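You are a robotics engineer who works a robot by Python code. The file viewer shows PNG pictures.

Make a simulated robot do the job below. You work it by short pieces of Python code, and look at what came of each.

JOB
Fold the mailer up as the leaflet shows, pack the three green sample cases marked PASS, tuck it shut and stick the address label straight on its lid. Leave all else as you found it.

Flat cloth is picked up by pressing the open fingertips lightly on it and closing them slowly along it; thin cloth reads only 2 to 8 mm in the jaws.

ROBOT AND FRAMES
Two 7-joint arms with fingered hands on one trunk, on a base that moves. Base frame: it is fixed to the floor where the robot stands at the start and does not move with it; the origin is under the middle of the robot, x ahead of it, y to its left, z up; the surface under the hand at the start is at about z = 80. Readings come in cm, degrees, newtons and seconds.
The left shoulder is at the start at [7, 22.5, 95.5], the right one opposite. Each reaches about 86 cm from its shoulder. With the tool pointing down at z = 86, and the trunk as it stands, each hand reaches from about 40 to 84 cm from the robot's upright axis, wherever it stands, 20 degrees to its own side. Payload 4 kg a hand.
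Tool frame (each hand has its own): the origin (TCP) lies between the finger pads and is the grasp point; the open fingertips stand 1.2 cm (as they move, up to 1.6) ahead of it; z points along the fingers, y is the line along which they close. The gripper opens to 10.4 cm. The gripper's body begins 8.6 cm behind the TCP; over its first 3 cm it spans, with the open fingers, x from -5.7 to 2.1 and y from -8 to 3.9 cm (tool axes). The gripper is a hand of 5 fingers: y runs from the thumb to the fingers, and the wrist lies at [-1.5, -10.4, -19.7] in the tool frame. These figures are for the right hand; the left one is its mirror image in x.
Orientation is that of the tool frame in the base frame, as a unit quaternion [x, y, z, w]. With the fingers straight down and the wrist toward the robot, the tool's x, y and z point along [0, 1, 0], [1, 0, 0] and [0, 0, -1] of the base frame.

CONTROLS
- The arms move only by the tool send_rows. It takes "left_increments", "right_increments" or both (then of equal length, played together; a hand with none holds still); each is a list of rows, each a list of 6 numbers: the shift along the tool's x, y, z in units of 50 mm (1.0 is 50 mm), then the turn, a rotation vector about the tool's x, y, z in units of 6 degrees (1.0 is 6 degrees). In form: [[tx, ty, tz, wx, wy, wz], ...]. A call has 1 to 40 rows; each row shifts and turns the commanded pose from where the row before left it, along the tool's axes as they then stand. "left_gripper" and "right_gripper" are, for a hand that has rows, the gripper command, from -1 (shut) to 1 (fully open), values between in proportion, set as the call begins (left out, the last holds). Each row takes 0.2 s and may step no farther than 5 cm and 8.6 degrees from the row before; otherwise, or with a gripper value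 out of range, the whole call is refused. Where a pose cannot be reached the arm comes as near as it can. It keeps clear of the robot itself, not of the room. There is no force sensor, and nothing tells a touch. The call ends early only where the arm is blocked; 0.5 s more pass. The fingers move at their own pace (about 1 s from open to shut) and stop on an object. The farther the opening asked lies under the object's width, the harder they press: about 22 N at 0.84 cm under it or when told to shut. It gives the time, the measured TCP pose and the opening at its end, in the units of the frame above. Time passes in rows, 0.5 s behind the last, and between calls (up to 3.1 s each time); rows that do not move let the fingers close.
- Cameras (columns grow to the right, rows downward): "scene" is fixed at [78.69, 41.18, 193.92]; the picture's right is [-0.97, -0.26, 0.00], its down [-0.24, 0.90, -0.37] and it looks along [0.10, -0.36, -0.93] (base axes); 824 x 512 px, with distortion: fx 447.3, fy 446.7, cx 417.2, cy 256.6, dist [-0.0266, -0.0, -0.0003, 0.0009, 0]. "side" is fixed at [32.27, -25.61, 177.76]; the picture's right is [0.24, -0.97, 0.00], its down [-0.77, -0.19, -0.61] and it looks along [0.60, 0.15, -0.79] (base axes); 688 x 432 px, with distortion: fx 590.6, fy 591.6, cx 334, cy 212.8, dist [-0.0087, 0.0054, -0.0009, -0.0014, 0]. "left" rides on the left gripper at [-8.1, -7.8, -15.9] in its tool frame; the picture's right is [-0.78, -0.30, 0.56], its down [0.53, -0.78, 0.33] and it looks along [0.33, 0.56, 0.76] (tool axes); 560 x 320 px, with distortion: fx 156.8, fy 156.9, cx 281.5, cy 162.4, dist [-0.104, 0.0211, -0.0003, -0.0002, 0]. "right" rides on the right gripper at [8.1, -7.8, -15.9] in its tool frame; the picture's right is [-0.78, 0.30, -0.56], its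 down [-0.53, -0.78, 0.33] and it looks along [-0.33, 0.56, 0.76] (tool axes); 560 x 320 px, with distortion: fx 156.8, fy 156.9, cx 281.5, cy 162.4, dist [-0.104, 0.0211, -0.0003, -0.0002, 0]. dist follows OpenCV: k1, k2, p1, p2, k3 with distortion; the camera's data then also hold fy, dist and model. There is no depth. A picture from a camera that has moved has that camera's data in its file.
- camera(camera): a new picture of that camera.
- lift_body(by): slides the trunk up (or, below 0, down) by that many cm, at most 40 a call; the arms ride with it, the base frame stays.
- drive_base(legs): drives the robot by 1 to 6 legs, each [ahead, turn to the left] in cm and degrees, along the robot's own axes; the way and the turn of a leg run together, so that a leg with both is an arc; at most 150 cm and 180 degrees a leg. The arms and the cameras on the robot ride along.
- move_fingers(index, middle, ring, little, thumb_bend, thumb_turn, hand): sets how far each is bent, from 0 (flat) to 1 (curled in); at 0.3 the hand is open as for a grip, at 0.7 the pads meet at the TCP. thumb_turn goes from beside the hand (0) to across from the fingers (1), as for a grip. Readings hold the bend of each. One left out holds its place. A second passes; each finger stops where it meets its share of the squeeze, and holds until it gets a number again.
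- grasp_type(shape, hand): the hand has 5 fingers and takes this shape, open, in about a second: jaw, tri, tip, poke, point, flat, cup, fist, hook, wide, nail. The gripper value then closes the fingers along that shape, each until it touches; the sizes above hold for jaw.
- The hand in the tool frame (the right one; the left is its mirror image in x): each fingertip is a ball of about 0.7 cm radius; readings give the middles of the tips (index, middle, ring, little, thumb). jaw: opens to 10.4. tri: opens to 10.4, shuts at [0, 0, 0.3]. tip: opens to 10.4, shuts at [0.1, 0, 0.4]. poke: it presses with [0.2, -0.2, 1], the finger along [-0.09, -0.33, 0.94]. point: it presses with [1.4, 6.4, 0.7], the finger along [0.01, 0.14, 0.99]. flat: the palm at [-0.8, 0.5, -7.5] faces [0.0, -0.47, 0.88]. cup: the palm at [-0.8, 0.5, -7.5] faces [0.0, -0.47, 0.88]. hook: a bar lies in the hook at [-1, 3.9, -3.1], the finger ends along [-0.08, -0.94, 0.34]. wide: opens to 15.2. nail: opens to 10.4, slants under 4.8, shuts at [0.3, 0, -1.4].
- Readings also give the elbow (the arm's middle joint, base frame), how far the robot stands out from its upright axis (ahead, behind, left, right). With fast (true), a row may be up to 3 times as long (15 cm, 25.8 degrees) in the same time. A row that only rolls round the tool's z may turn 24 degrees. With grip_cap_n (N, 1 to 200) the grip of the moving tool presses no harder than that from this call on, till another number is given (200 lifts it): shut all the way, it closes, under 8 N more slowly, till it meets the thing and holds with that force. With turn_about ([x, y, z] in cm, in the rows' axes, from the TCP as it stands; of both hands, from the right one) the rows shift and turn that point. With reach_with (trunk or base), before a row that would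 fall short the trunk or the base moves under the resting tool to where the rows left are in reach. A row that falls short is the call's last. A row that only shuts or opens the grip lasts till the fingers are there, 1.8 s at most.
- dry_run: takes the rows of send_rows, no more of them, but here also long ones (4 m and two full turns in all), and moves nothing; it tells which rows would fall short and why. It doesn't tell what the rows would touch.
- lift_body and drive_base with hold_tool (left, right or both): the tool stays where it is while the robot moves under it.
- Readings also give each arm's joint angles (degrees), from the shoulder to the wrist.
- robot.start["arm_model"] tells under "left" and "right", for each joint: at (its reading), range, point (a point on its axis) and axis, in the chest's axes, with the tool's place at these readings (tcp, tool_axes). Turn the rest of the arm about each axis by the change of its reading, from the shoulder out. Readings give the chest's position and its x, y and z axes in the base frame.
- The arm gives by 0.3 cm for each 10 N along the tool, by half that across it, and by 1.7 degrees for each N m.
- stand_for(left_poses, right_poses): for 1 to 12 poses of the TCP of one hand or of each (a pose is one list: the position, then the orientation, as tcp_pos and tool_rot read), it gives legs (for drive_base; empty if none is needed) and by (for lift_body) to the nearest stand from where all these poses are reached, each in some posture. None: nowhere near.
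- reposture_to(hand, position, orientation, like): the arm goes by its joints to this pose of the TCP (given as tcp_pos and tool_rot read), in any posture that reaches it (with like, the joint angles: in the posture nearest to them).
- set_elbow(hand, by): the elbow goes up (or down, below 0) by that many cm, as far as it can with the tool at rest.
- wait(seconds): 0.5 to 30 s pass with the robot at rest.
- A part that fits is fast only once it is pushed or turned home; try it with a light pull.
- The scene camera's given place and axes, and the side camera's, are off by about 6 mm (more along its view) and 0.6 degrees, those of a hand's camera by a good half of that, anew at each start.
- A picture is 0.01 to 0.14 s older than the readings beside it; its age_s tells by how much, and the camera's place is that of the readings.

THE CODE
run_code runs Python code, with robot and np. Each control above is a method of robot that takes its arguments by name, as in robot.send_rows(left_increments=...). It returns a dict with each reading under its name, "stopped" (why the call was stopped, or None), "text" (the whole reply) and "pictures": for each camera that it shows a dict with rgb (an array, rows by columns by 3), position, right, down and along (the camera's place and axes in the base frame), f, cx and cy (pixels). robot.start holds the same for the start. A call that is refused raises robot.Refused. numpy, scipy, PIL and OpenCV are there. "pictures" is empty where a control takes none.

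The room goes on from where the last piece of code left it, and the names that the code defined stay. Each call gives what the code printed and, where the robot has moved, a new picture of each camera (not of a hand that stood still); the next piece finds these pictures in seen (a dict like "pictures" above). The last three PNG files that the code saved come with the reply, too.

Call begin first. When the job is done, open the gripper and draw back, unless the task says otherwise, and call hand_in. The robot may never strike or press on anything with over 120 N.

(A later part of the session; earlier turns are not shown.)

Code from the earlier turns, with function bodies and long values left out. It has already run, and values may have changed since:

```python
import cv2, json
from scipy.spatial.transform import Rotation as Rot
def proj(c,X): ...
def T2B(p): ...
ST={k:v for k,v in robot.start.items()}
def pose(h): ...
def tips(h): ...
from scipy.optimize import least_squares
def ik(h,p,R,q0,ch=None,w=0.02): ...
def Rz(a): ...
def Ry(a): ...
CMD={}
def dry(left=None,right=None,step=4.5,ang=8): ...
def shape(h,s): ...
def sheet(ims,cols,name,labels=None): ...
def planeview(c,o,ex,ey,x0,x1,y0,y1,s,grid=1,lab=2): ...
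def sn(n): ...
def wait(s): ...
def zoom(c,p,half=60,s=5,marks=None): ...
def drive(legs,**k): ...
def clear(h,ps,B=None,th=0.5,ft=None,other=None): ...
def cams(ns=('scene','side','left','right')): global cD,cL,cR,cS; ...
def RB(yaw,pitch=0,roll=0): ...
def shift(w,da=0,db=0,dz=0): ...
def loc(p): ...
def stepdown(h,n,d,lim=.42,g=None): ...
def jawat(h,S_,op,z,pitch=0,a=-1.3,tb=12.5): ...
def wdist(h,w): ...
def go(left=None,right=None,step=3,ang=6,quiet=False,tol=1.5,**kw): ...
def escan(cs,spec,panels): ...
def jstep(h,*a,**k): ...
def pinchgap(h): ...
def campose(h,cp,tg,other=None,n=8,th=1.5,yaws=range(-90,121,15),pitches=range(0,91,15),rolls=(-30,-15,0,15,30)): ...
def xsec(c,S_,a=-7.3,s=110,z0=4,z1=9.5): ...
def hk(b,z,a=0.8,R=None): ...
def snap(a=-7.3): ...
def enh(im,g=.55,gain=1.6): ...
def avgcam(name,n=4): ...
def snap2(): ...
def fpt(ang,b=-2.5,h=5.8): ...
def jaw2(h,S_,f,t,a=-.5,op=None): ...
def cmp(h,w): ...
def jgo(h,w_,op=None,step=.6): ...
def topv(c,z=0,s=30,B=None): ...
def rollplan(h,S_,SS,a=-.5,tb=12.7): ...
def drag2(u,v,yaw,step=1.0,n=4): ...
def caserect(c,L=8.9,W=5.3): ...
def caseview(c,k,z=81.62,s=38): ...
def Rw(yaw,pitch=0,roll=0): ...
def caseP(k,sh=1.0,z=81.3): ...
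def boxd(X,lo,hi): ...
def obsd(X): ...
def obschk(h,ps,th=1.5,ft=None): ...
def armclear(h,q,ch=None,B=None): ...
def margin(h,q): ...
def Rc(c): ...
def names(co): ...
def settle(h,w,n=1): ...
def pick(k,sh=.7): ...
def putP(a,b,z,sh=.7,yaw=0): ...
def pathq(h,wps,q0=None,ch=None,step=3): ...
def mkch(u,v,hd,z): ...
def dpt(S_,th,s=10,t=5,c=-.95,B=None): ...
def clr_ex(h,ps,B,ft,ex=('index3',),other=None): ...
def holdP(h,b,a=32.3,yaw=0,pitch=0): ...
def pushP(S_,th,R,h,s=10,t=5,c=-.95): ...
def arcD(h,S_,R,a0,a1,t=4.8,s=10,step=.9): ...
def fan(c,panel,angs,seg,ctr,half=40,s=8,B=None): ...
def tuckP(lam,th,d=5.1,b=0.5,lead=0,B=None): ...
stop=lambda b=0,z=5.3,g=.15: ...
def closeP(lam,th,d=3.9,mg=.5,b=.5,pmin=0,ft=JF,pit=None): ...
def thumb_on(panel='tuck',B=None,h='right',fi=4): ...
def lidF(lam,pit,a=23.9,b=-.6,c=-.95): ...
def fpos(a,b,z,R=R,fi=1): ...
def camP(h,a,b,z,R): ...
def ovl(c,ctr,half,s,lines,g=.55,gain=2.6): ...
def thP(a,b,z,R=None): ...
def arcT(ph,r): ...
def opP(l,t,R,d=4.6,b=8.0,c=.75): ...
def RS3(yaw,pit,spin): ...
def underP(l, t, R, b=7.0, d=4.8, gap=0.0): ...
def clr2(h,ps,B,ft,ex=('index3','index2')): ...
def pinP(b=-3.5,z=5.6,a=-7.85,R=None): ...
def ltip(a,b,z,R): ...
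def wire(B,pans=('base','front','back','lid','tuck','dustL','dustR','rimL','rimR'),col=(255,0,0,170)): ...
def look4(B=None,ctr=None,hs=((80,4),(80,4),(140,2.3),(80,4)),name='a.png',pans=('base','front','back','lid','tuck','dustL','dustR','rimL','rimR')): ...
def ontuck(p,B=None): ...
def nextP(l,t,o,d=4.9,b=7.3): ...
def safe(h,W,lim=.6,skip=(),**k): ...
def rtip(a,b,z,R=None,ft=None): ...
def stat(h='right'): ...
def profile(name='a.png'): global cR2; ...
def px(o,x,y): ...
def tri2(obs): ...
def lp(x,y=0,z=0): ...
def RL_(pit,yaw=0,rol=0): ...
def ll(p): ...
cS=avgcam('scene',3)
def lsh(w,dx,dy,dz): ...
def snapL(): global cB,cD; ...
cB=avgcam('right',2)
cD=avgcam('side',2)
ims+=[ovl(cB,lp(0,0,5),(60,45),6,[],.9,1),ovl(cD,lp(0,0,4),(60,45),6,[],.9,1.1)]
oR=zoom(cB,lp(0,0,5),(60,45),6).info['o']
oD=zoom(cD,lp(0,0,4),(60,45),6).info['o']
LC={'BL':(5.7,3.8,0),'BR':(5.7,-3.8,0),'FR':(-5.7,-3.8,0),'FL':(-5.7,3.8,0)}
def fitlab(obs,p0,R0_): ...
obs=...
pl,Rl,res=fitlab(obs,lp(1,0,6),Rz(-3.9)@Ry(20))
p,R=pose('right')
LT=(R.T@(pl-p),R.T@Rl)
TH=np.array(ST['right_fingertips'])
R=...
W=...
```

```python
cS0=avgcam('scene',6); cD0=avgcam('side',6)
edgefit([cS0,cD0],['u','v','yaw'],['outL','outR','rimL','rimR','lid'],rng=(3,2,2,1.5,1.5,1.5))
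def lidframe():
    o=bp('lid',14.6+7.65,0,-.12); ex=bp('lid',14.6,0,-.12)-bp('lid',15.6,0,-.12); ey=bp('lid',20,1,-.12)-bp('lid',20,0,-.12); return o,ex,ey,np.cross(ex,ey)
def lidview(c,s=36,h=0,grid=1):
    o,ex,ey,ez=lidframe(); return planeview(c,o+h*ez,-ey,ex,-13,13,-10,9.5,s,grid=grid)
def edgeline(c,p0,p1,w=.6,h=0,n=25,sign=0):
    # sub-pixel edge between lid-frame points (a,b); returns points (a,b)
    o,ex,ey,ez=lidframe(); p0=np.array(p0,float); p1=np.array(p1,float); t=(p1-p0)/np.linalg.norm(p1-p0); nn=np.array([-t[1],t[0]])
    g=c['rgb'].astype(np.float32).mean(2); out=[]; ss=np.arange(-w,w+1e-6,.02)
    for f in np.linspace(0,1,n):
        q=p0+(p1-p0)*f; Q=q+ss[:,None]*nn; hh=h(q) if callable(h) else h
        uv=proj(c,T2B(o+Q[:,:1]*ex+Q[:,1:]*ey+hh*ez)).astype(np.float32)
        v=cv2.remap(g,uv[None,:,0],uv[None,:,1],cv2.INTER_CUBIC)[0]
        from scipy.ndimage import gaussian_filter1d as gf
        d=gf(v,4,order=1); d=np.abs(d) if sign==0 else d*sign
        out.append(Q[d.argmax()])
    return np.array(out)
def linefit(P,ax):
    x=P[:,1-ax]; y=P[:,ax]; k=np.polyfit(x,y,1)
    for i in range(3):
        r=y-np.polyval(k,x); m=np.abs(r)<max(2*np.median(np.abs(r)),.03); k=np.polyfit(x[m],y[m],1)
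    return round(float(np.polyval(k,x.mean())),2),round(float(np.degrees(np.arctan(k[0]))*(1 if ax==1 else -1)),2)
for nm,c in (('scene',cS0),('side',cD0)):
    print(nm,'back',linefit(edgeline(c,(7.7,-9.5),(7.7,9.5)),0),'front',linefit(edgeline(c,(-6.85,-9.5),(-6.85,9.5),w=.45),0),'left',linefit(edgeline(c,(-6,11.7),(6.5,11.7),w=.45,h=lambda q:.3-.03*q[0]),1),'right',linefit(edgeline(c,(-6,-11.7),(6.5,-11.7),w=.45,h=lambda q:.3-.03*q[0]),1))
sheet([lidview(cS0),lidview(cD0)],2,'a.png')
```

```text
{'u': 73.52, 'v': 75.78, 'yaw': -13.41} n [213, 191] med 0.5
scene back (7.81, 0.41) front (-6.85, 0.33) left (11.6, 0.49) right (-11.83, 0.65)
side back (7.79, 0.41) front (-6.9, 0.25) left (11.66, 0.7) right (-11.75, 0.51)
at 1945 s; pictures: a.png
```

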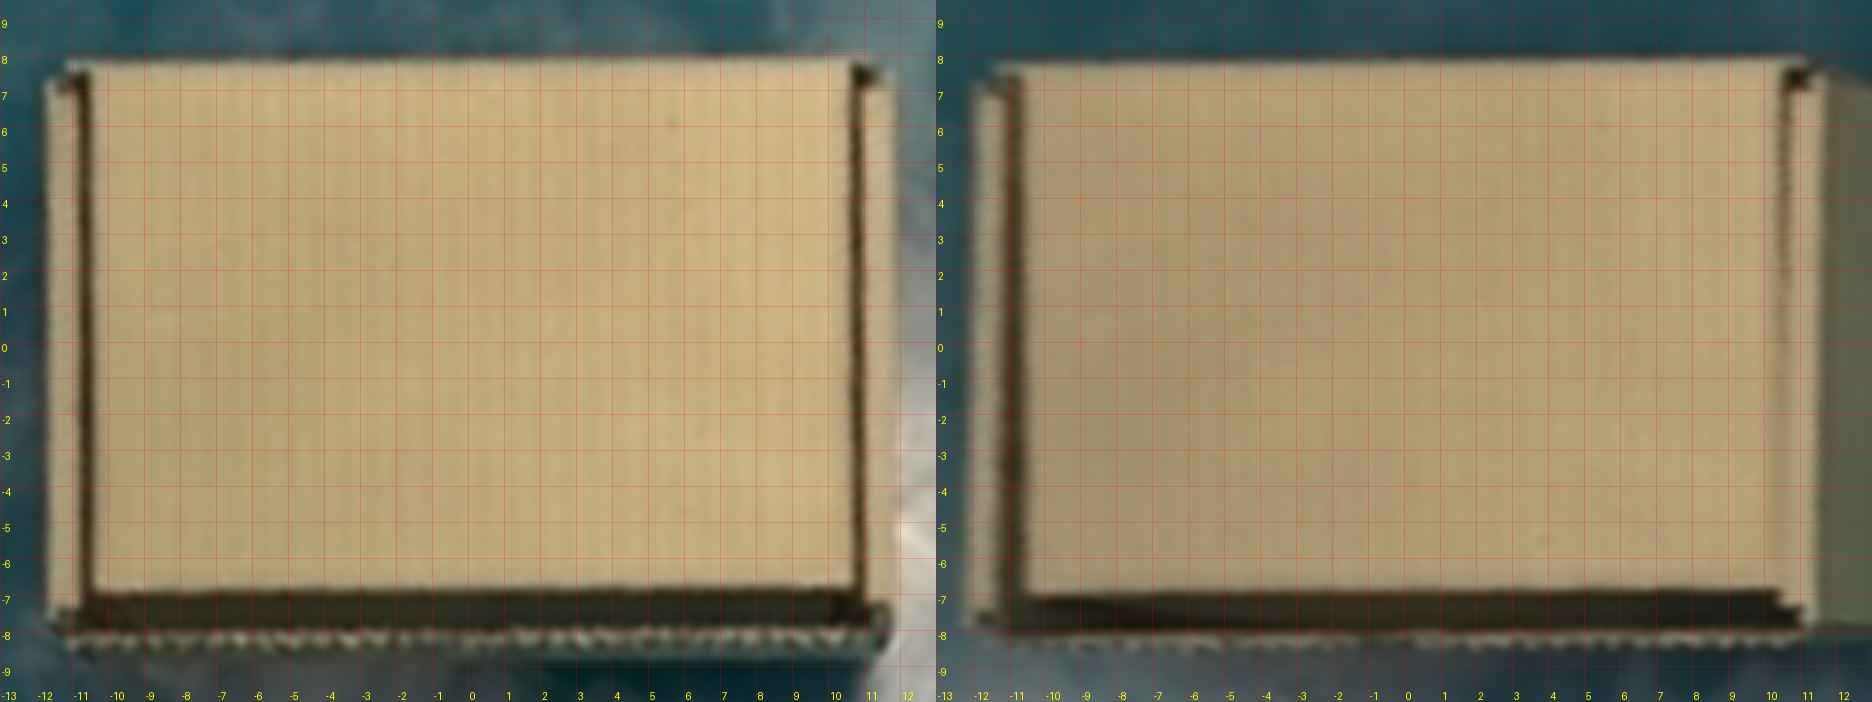

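```python
BX['yaw']=-12.96; BX['v']-=.08
def labpose(tilt,h=0,a=6.05,b=-2.0,yaw=0):
    o,ex,ey,ez=lidframe(); Rl_=np.c_[ex,ey,ez]@Rz(yaw)@Ry(tilt); far=o+a*ex+b*ey+h*ez
    return far-Rl_@np.array([5.7,0,0]),Rl_
def toolfor(lp_): R=lp_[1]@LT[1].T; return (lp_[0]-R@LT[0],R)
wH=toolfor(labpose(24,2.0)); print(loc(wH[0]),Rot.from_matrix(RB(0,66).T@wH[1]).as_rotvec(degrees=True))
W=[(np.array([76,40,100.]),RL_(70)),(bp('base',-3,-18,18.5),RB(0,68)),shift(wH,0,0,4),wH]
safe('right',W)
go(right=W,step=2.2,ang=4); print(ST['right_joint angles'],np.array(ST['right_fingertips'])[[0,1,4]].tolist())
CS=cams()
def labwire(col=(255,0,0,200)):
    p,R=pose('right'); pl=p+R@LT[0]; Rl_=R@LT[1]
    return [([pl+Rl_@np.array(LC[k]) for k in ('BL','BR','FR','FL','BL')],col,'')]
ctr=bp('base',0,-2,10)
sheet([ovl(c,ctr,h,s,labwire(),.9,1.1) for c,h,s in zip(CS,(50,50,64,64),(7,7,5.5,5.5))],2,'a.png')
```

```text
[-3.38 -1.77 13.08] [-3.38 -2.01  3.91]
right 39 {}
right at [69.7  74.69 93.46] err [-0.12 -0.05  0.08] rot [ 0.06 -0.2   0.3 ] open 0.01
[7.5, 11.6, -63.7, 103.6, 86.7, 70.8, -88.2] [[0.88, 0.49, 0.27], [-0.89, 0.57, 0.43], [0.02, -0.54, 0.27]]
at 1952 s; pictures: scene, right, side, a.png
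```

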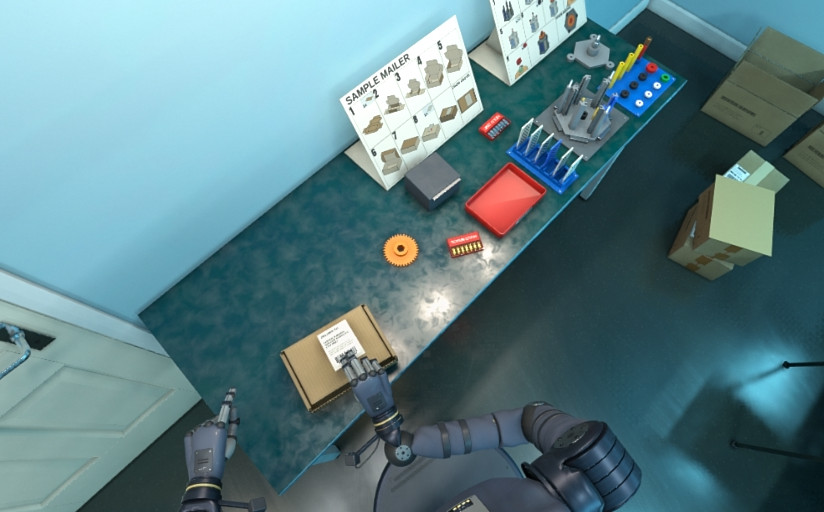

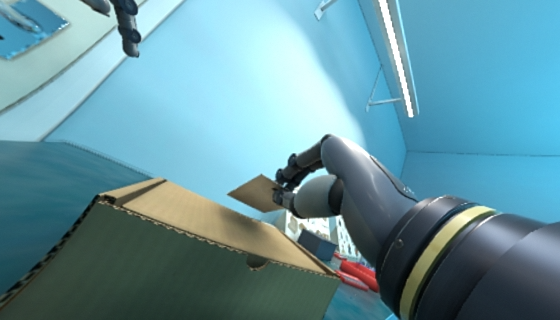

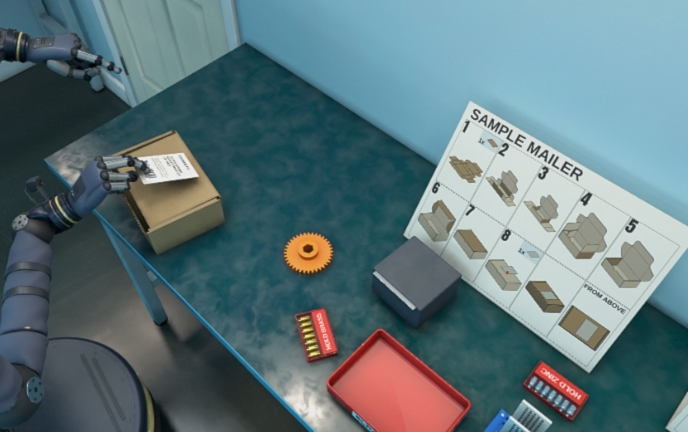

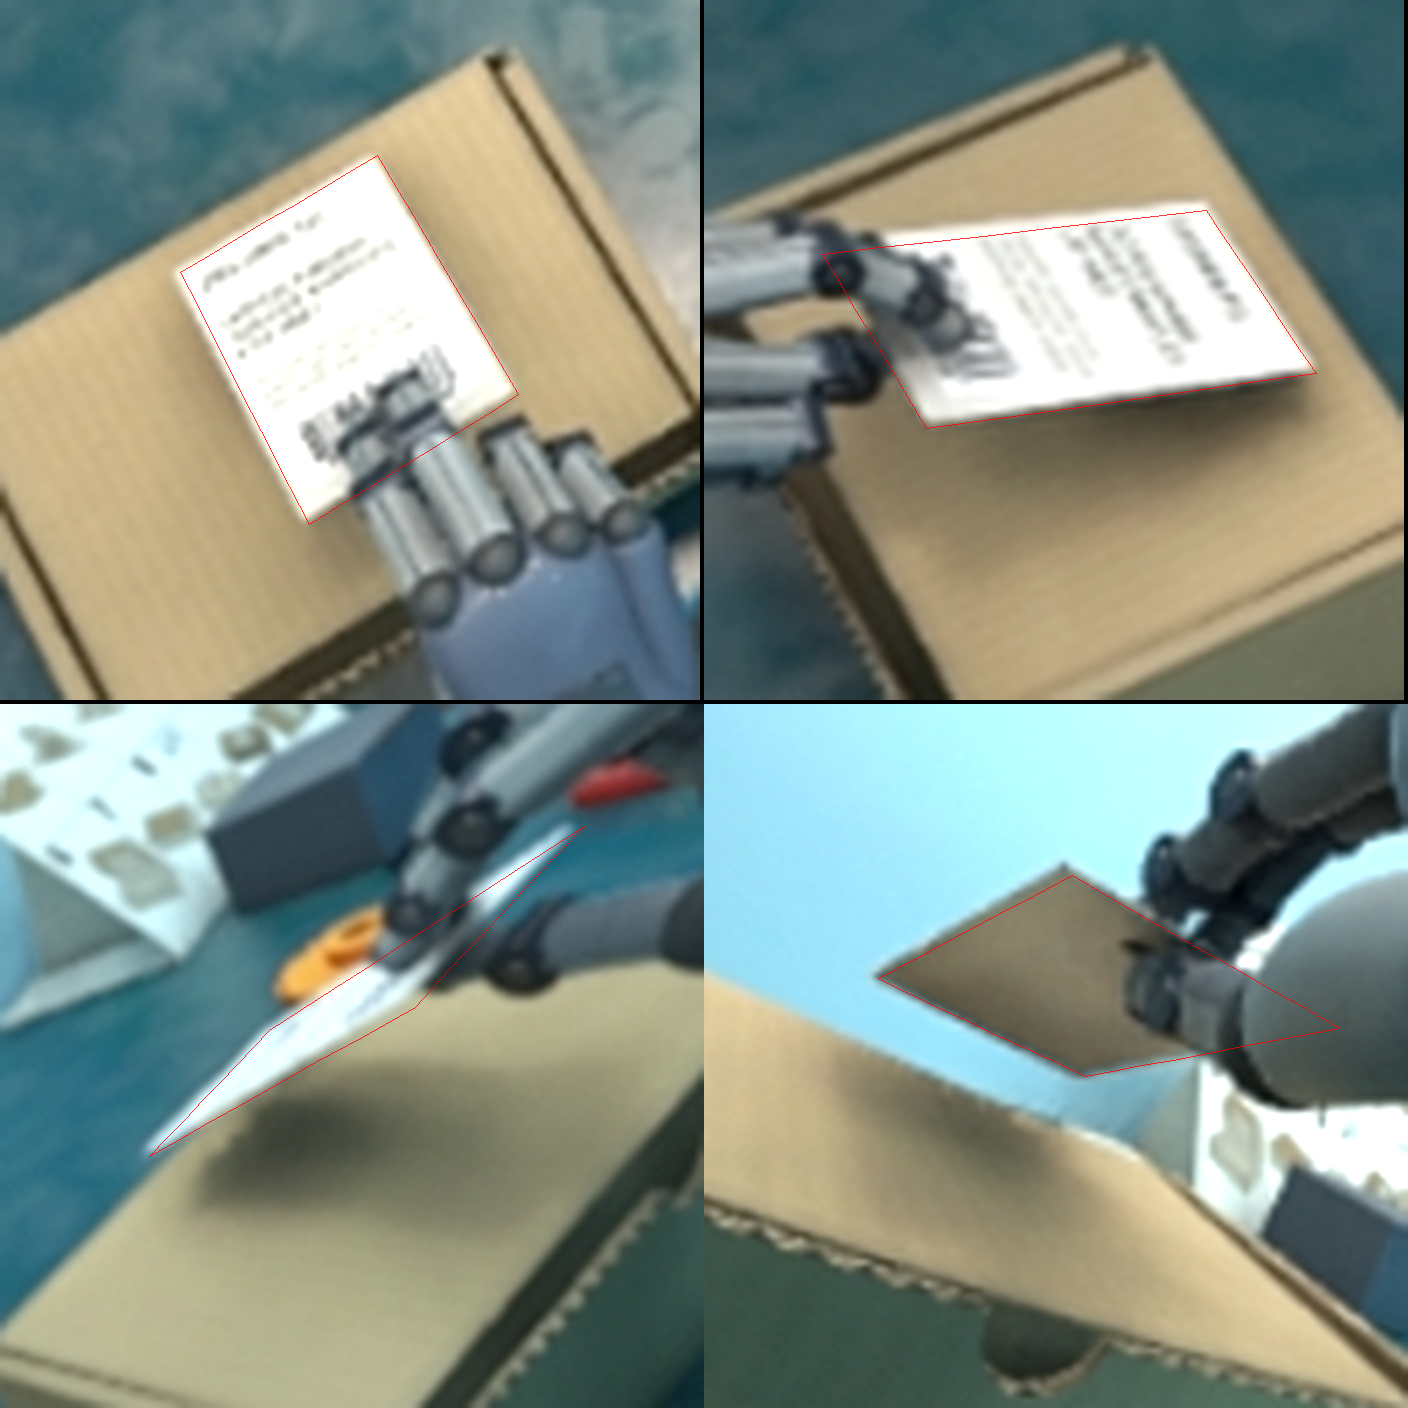

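```python
from scipy.ndimage import gaussian_filter1d as gf
def labfit(cs,pl,Rl_,segs=None,it=3,prior=None,show=True):
    segs=segs or [((5.7,-3.2),(5.7,3.2),(1,0)),((-2.5,3.8),(5.1,3.8),(0,1)),((-5,-3.8),(5.1,-3.8),(0,-1))]
    for _ in range(it):
        obs=[]
        for ci,c in enumerate(cs):
            g=c['rgb'][:,:,2].astype(np.float32)
            for p0,p1,nn in segs:
                for f in np.linspace(0,1,14):
                    q=np.array(p0)+(np.array(p1)-p0)*f; ss=np.arange(-.7,.7001,.02); Q=q+ss[:,None]*np.array(nn)
                    uv=proj(c,T2B(pl+np.c_[Q,np.zeros(len(Q))]@Rl_.T)).astype(np.float32)
                    v=cv2.remap(g,uv[None,:,0],uv[None,:,1],cv2.INTER_CUBIC)[0]; d=-gf(v,4,order=1); i=d.argmax()
                    if d[i]>1.5 and 3<i<len(ss)-4:
                        tt=np.array([-nn[1],nn[0],0.]); u2=proj(c,T2B(pl+Rl_@(np.r_[Q[i],0]+.3*tt)))[0]-uv[i]; u2/=np.linalg.norm(u2)
                        n2=np.array([-u2[1],u2[0]]); n2*=np.sign(n2@(uv[-1]-uv[0])); obs.append((ci,q,uv[i],n2))
        def f(x):
            R=Rl_@Rot.from_rotvec(x[3:6]).as_matrix(); out=[]
            for ci,c in enumerate(cs):
                o=[k for k in obs if k[0]==ci]
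                if not o: continue
                P_=np.array([np.r_[k[1],0] for k in o]); U=proj(c,T2B(pl+x[:3]+P_@R.T))
                out+=list(((U-np.array([k[2] for k in o]))*np.array([k[3] for k in o])).sum(1)+x[6+ci])
            return np.r_[out,x[:3]*.3,x[3:6]*3,x[6:]*.3]
        s=least_squares(f,np.zeros(6+len(cs)),loss='soft_l1',f_scale=.3); pl=pl+s.x[:3]; Rl_=Rl_@Rot.from_rotvec(s.x[3:6]).as_matrix()
    if show:
        o,ex,ey,ez=lidframe(); M=np.c_[ex,ey,ez]
        print('n',len(obs),'res',np.median(np.abs(s.fun)).round(2),'bloom',s.x[6:].round(2),'ypr',Rot.from_matrix(M.T@Rl_).as_euler('ZYX',degrees=True).round(2),'far',((pl+Rl_@[5.7,0,0]-o)@M).round(2),'ctr',((pl-o)@M).round(2))
    return pl,Rl_
def remeasure():
    global LT,cS,cD
    cS=avgcam('scene',3); cD=avgcam('side',3); p,R=pose('right')
    pl,Rl_=labfit([cS,cD],p+R@LT[0],R@LT[1]); LT=(R.T@(pl-p),R.T@Rl_); print('pinch',[((t-pl)@Rl_).round(2).tolist() for t in tips('right')[[0,1,4]]]); return pl,Rl_
remeasure()
shape('left','poke'); PKL=np.array(ST['left_fingertips']); print(PKL)
wF=toolfor(labpose(11,0))
for yaw in (-50,-65,-80):
    R=RB(yaw,17); w=(bp('base',4.7,-2,8.1)-R@PKL[0],R); q,e=ik('left',w[0],w[1],np.array(ST['left_joint angles']))
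    print(yaw,q.round(),round(e,2),clear('left',w,th=3,other=(bp('base',-3.9,-2,9.3),RB(0,64))))
```

```text
n 84 res 0.06 bloom [0.12 0.06] ypr [ 1.1  24.77  2.03] far [ 6.02 -1.84  2.21] ctr [ 0.85 -1.94  4.6 ]
pinch [[-4.14, 1.01, 0.2], [-4.07, -0.77, 0.21], [-4.13, 0.19, -0.86]]
[[-0.2   0.43  0.46]
 [ 0.96 -0.3  -4.35]
 [ 2.48 -0.62 -5.05]
 [ 3.82 -0.89 -5.49]
 [-0.99  0.15 -3.88]]
-50 [ 45.  30. -60.  98.  50. -44.   3.] 0.0 {('index3', 'back'): 2.3, ('index3', 'lid'): 0.2, ('thumb3', 'lid'): 2.5, ('thumb2', 'lid'): 2.5, ('index2', 'lid'): 2.2, ('thumb3', 'hand'): 2.9, ('thumb1', 'hand'): 2.5, ('thumb2', 'hand'): 2.6}
-65 [ 47.  28. -57.  90.  74. -48. -27.] 0.0 {('index3', 'back'): 2.3, ('index3', 'lid'): 0.2, ('thumb3', 'lid'): 2.5, ('thumb2', 'lid'): 2.5, ('index2', 'lid'): 2.2}
-80 [ 49.  24. -54.  79.  90. -58. -52.] 0.0 {('index3', 'back'): 2.3, ('index3', 'lid'): 0.2, ('thumb3', 'lid'): 2.5, ('thumb2', 'lid'): 2.5, ('index2', 'lid'): 2.2}
at 1954 s; pictures: scene, side
```

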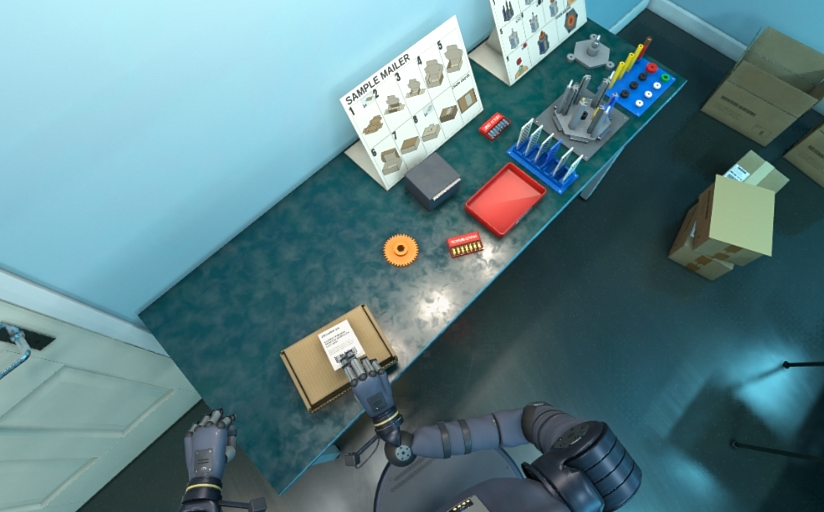

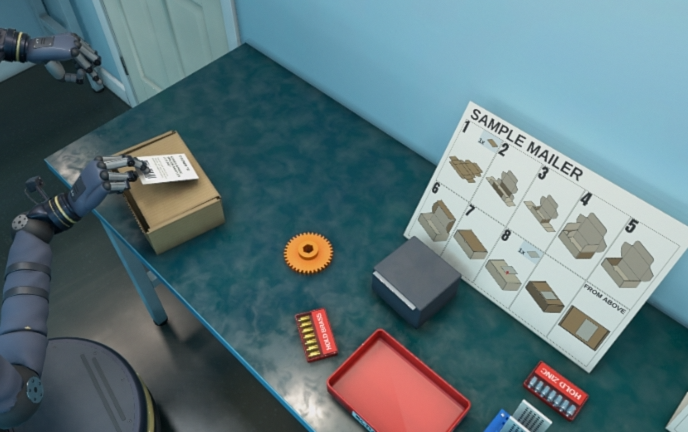

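```python
def goto_lab(lp_,n=1,step=.5):
    w=toolfor(lp_); p,R=pose('right'); 
    Rerr=R@CMD['right'][1].T; go(right=[(w[0],Rerr.T@w[1])],step=step,ang=2,quiet=True); settle('right',(w[0],CMD['right'][1]),n)
goto_lab(labpose(22,.55)); remeasure()
print(clear('right',pose('right'),th=3))
cL=avgcam('left',2); cR=avgcam('right',2)
sheet([ovl(c,bp('base',0,-2,9),h,s,labwire(),.9,1.1) for c,h,s in zip((cS,cD,cL,cR),(50,50,64,64),(7,7,5.5,5.5))],2,'a.png')
```

```text
n 84 res 0.05 bloom [0.12 0.05] ypr [-2.   22.6   1.01] far [ 5.98 -2.29  0.47] ctr [ 0.72 -2.1   2.67]
pinch [[-4.08, 1.05, 0.4], [-4.04, -0.72, 0.3], [-4.11, 0.3, -0.7]]
{('thumb3', 'front'): 2.7, ('thumb1', 'front'): 2.0, ('thumb2', 'front'): 2.0, ('thumb3', 'lid'): 2.6, ('thumb2', 'lid'): 2.6, ('thumb3', 'tuck'): 2.7, ('thumb2', 'tuck'): 2.6}
at 1956 s; pictures: scene, right, side, a.png
```

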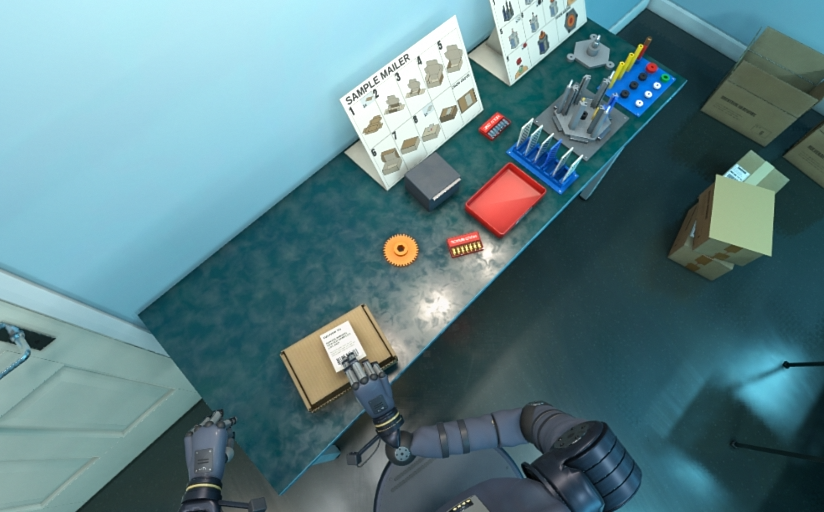

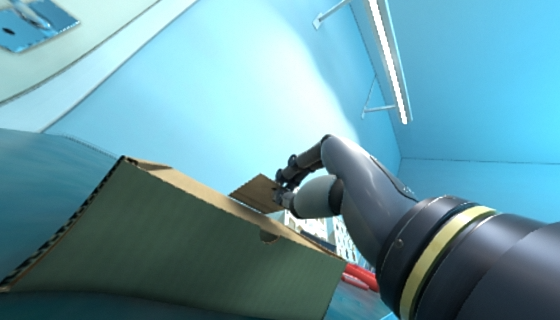

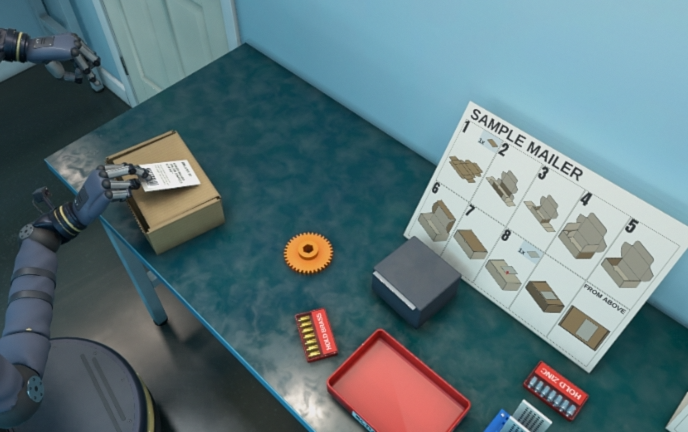

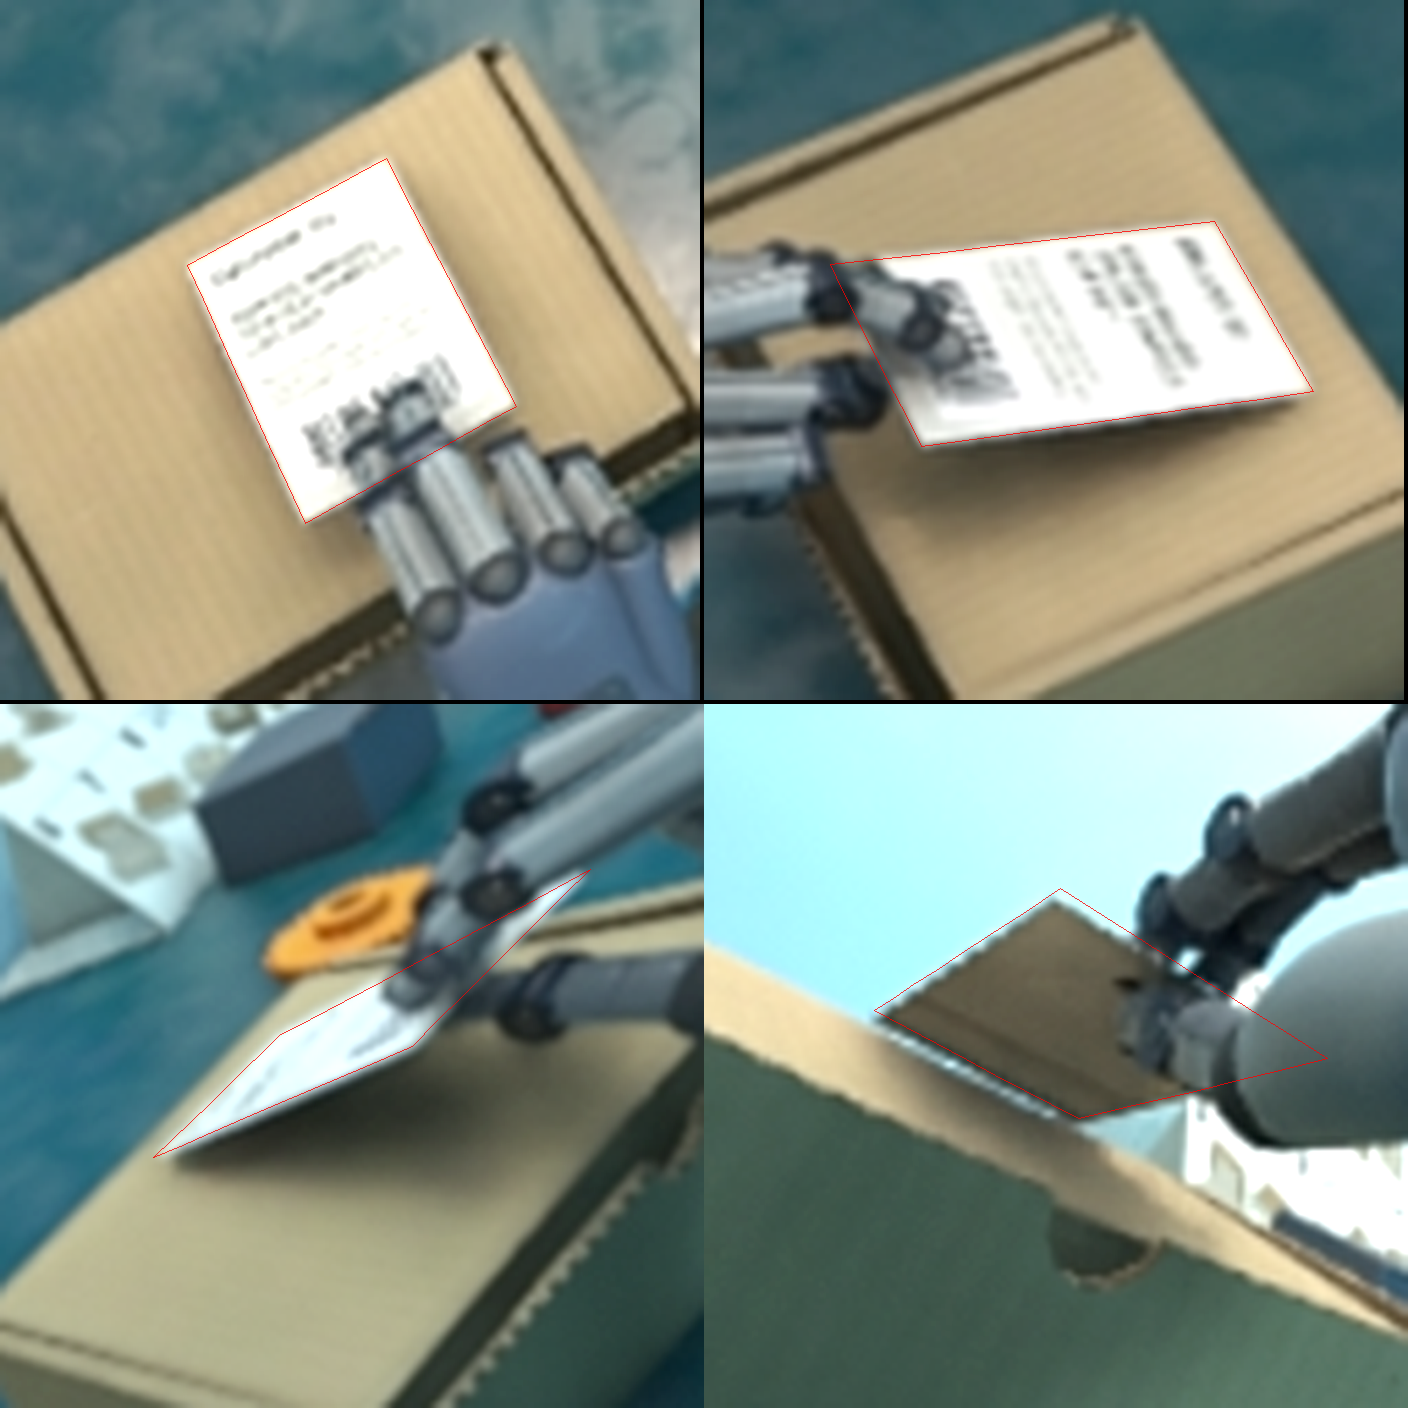

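```python
for i in range(3):
    wait(1.5); remeasure(); print('   inhand',Rot.from_matrix(np.array([[0,1,0],[0,0,1],[1,0,0.]]).T@LT[1]).as_euler('ZYX',degrees=True).round(2),np.array(ST['right_fingertips'])[[0,1,4]].tolist())
```

```text
n 84 res 0.07 bloom [0.1  0.06] ypr [-2.01 22.48  0.98] far [ 5.99 -2.35  0.47] ctr [ 0.73 -2.16  2.65]
pinch [[-4.01, 1.07, 0.2], [-4.05, -0.67, 0.33], [-4.04, 0.27, -0.85]]
   inhand [ 0.75  3.02 -0.62] [[0.85, 0.42, 0.44], [-0.89, 0.57, 0.43], [0.03, -0.61, 0.37]]
n 84 res 0.07 bloom [0.11 0.02] ypr [-1.07 22.47  1.35] far [ 5.98 -2.18  0.49] ctr [ 0.72 -2.08  2.67]
pinch [[-4.09, 1.0, 0.28], [-4.05, -0.69, 0.32], [-4.15, 0.21, -0.8]]
   inhand [ 1.62  3.04 -0.56] [[0.8, 0.52, 0.34], [-0.89, 0.57, 0.43], [-0.01, -0.55, 0.24]]
n 84 res 0.05 bloom [0.1  0.06] ypr [-0.4  22.82  1.37] far [ 5.97 -2.06  0.46] ctr [ 0.71 -2.03  2.67]
pinch [[-4.12, 1.03, 0.33], [-4.05, -0.7, 0.29], [-4.14, 0.2, -0.82]]
   inhand [ 2.23  3.41 -0.76] [[0.84, 0.59, 0.3], [-0.89, 0.57, 0.43], [-0.01, -0.55, 0.24]]
at 1960 s; pictures: scene, side
```

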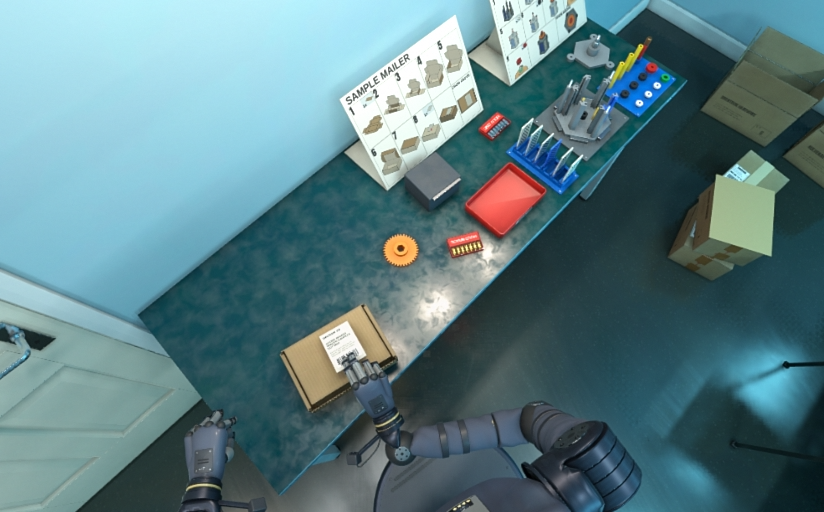

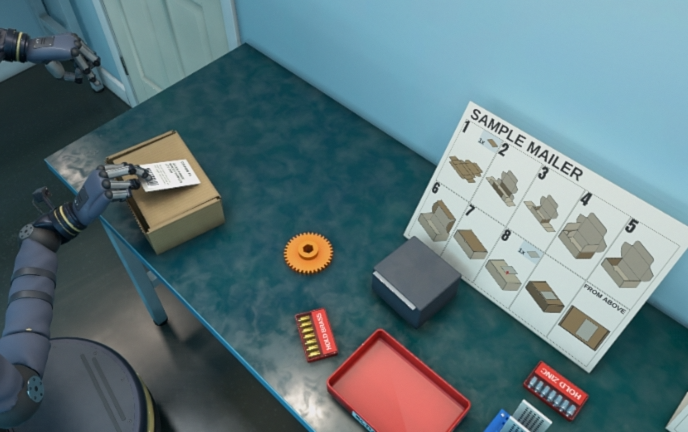

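```python
def pitched(w,dp):
    ax=Rz(BX['yaw'])@np.array([0,1,0.]); return (w[0],Rot.from_rotvec(-np.radians(dp)*ax).as_matrix()@w[1])
w0=CMD['right']
w1=shift(w0,0.05,0.03,-.5); w2=pitched(shift(w0,-.2,0.03,-1.25),-3)
print(clear('right',w2,th=2))
go(right=[w1,w2],step=.25,ang=1.5); 
pl,Rl_=labpose(18,0); cS=avgcam('scene',3); cD=avgcam('side',3); pl,Rl_=labfit([cS,cD],pl,Rl_)
p,R=pose('right'); LT=(R.T@(pl-p),R.T@Rl_)
cL=avgcam('left',2); cR=avgcam('right',2)
sheet([ovl(c,bp('base',0,-2,9),h,s,[],.9,1.1) for c,h,s in zip((cS,cD,cL,cR),(50,50,64,64),(7,7,5.5,5.5))],2,'a.png')
```

```text
{('thumb3', 'front'): 1.4, ('thumb1', 'front'): 0.9, ('thumb2', 'front'): 0.6, ('thumb3', 'lid'): 1.1, ('thumb2', 'lid'): 1.1, ('thumb3', 'tuck'): 1.2, ('thumb2', 'tuck'): 1.1}
right at [69.4  74.93 90.02] err [-0.21  0.08 -0.03] rot [-0.01 -0.31 -0.  ] open 0.01
n 84 res 0.05 bloom [0.13 0.1 ] ypr [-0.75 14.81  0.43] far [ 6.06 -2.04  0.31] ctr [ 0.55 -1.97  1.76]
at 1962 s; pictures: scene, right, side, a.png
```

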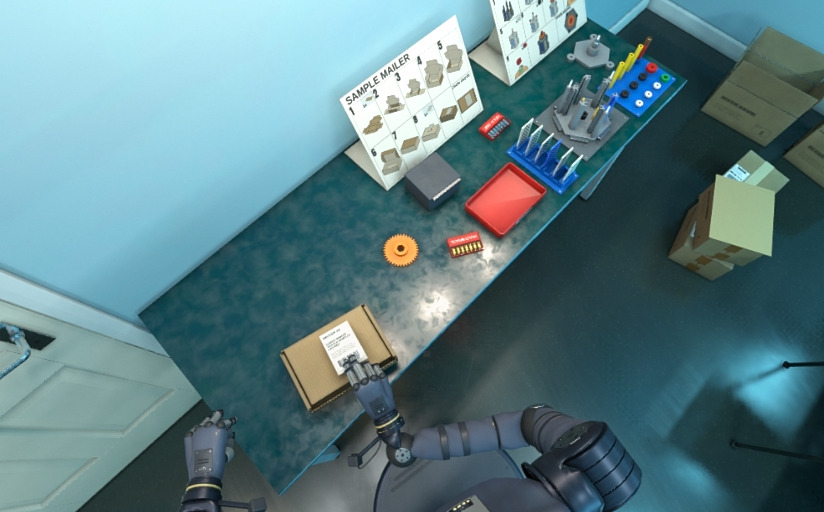

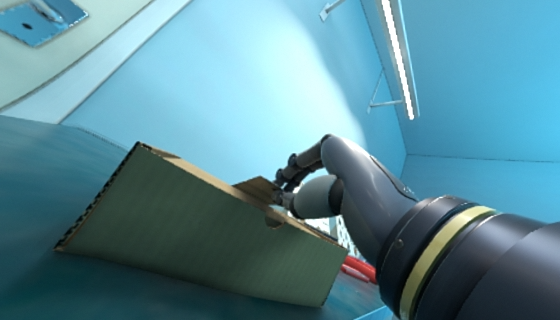

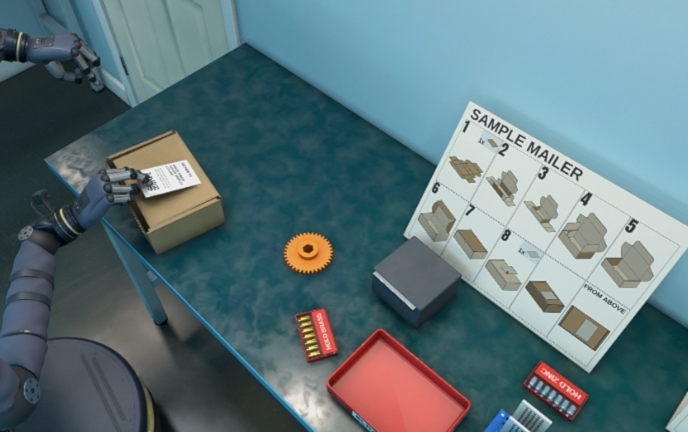

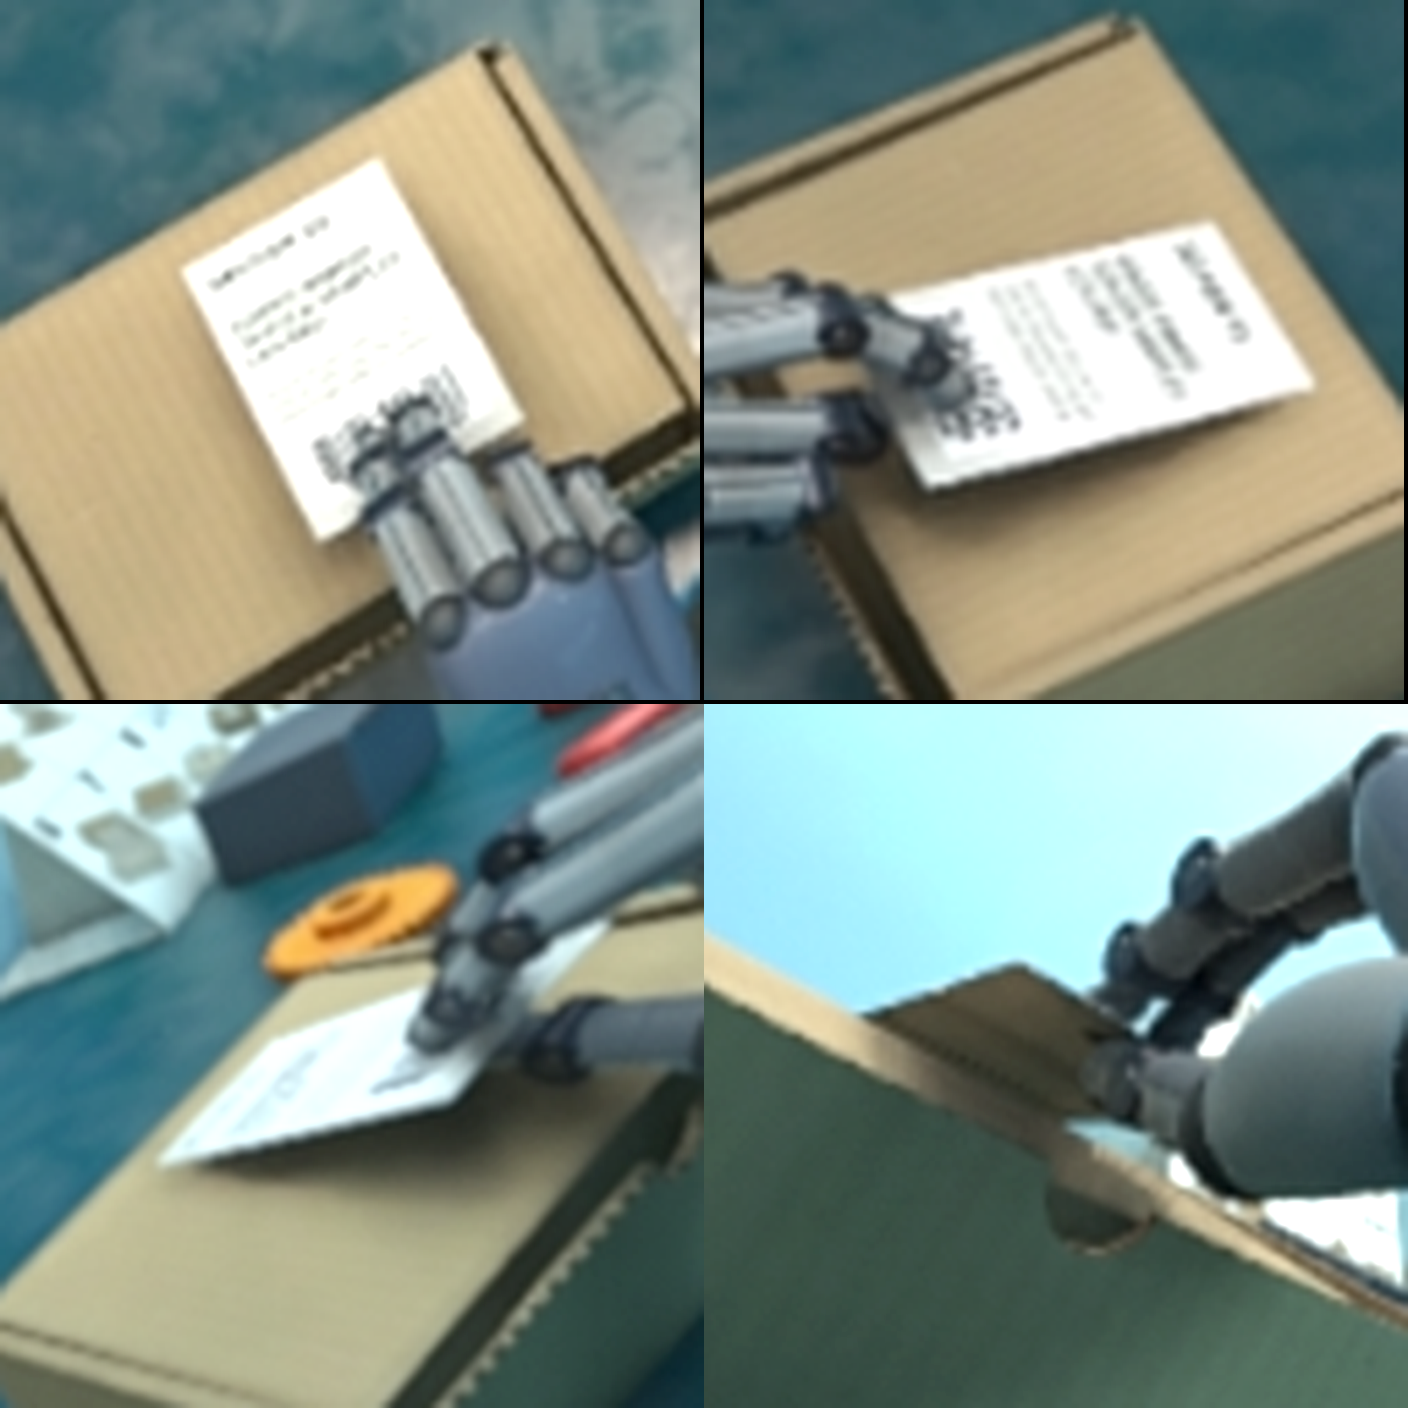

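```python
w3=pitched(shift(CMD['right'],-.08,-.12,-.5),-6); print(clear('right',w3,th=1))
RLp=RB(-72,18)
def ltip2(a,b,z,R=None): R=RLp if R is None else R; return (bp('base',a,b,z)-R@np.array([-.2,.15,.35]),R)
W=[ltip2(4,20,15,RB(-50,22)),ltip2(5.05,2,12),ltip2(5.05,-2,9.6)]
safe('left',W,other=w3); r=dry(left=W)
go(right=[w3],step=.2,ang=1.5)
go(left=W,step=2.5,ang=5,quiet=True); settle('left',W[-1],2); stat('left'); print(ST['left_joint angles'])
cS=avgcam('scene',3); cD=avgcam('side',3); cL=avgcam('left',2); cR=avgcam('right',2)
SEG2=[((5.7,-3.4),(5.7,-1.5),(1,0)),((-2.5,3.8),(1,3.8),(0,1)),((-5,-3.8),(5.1,-3.8),(0,-1))]
pl,Rl_=labfit([cS,cD],*labpose(12,.3),segs=SEG2)
sheet([ovl(c,bp('base',0,-2,9),h,s,[],.9,1.1) for c,h,s in zip((cS,cD,cL,cR),(50,50,88,64),(7,7,4,5.5))],2,'a.png')
```

```text
{('thumb2', 'front'): 0.9, ('thumb3', 'lid'): 0.9}
left 23 {}
every row is in reach
left fingertips at the last pose, as now bent (base frame): [[103.9, 24.2, 90.0], [105.8, 25.4, 94.6], [107.5, 25.2, 95.3], [108.7, 25.1, 95.9], [104.3, 25.8, 94.1]]
right at [69.4  74.76 89.51] err [-0.11  0.   -0.04] rot [-0.18  0.    0.1 ] open 0.01
lag [-0.04  0.02  0.04] tip [ 4.75 -1.78  9.65] ft [-0.38 -0.11  0.26]
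[42.8, 21.8, -44.0, 85.6, 76.9, -59.6, -40.4]
n 84 res 0.03 bloom [ 0.1 -0. ] ypr [-1.69 11.87  1.28] far [ 6.1  -2.41  0.34] ctr [ 0.53 -2.24  1.52]
at 1967 s; pictures: scene, right, left, side, a.png
```

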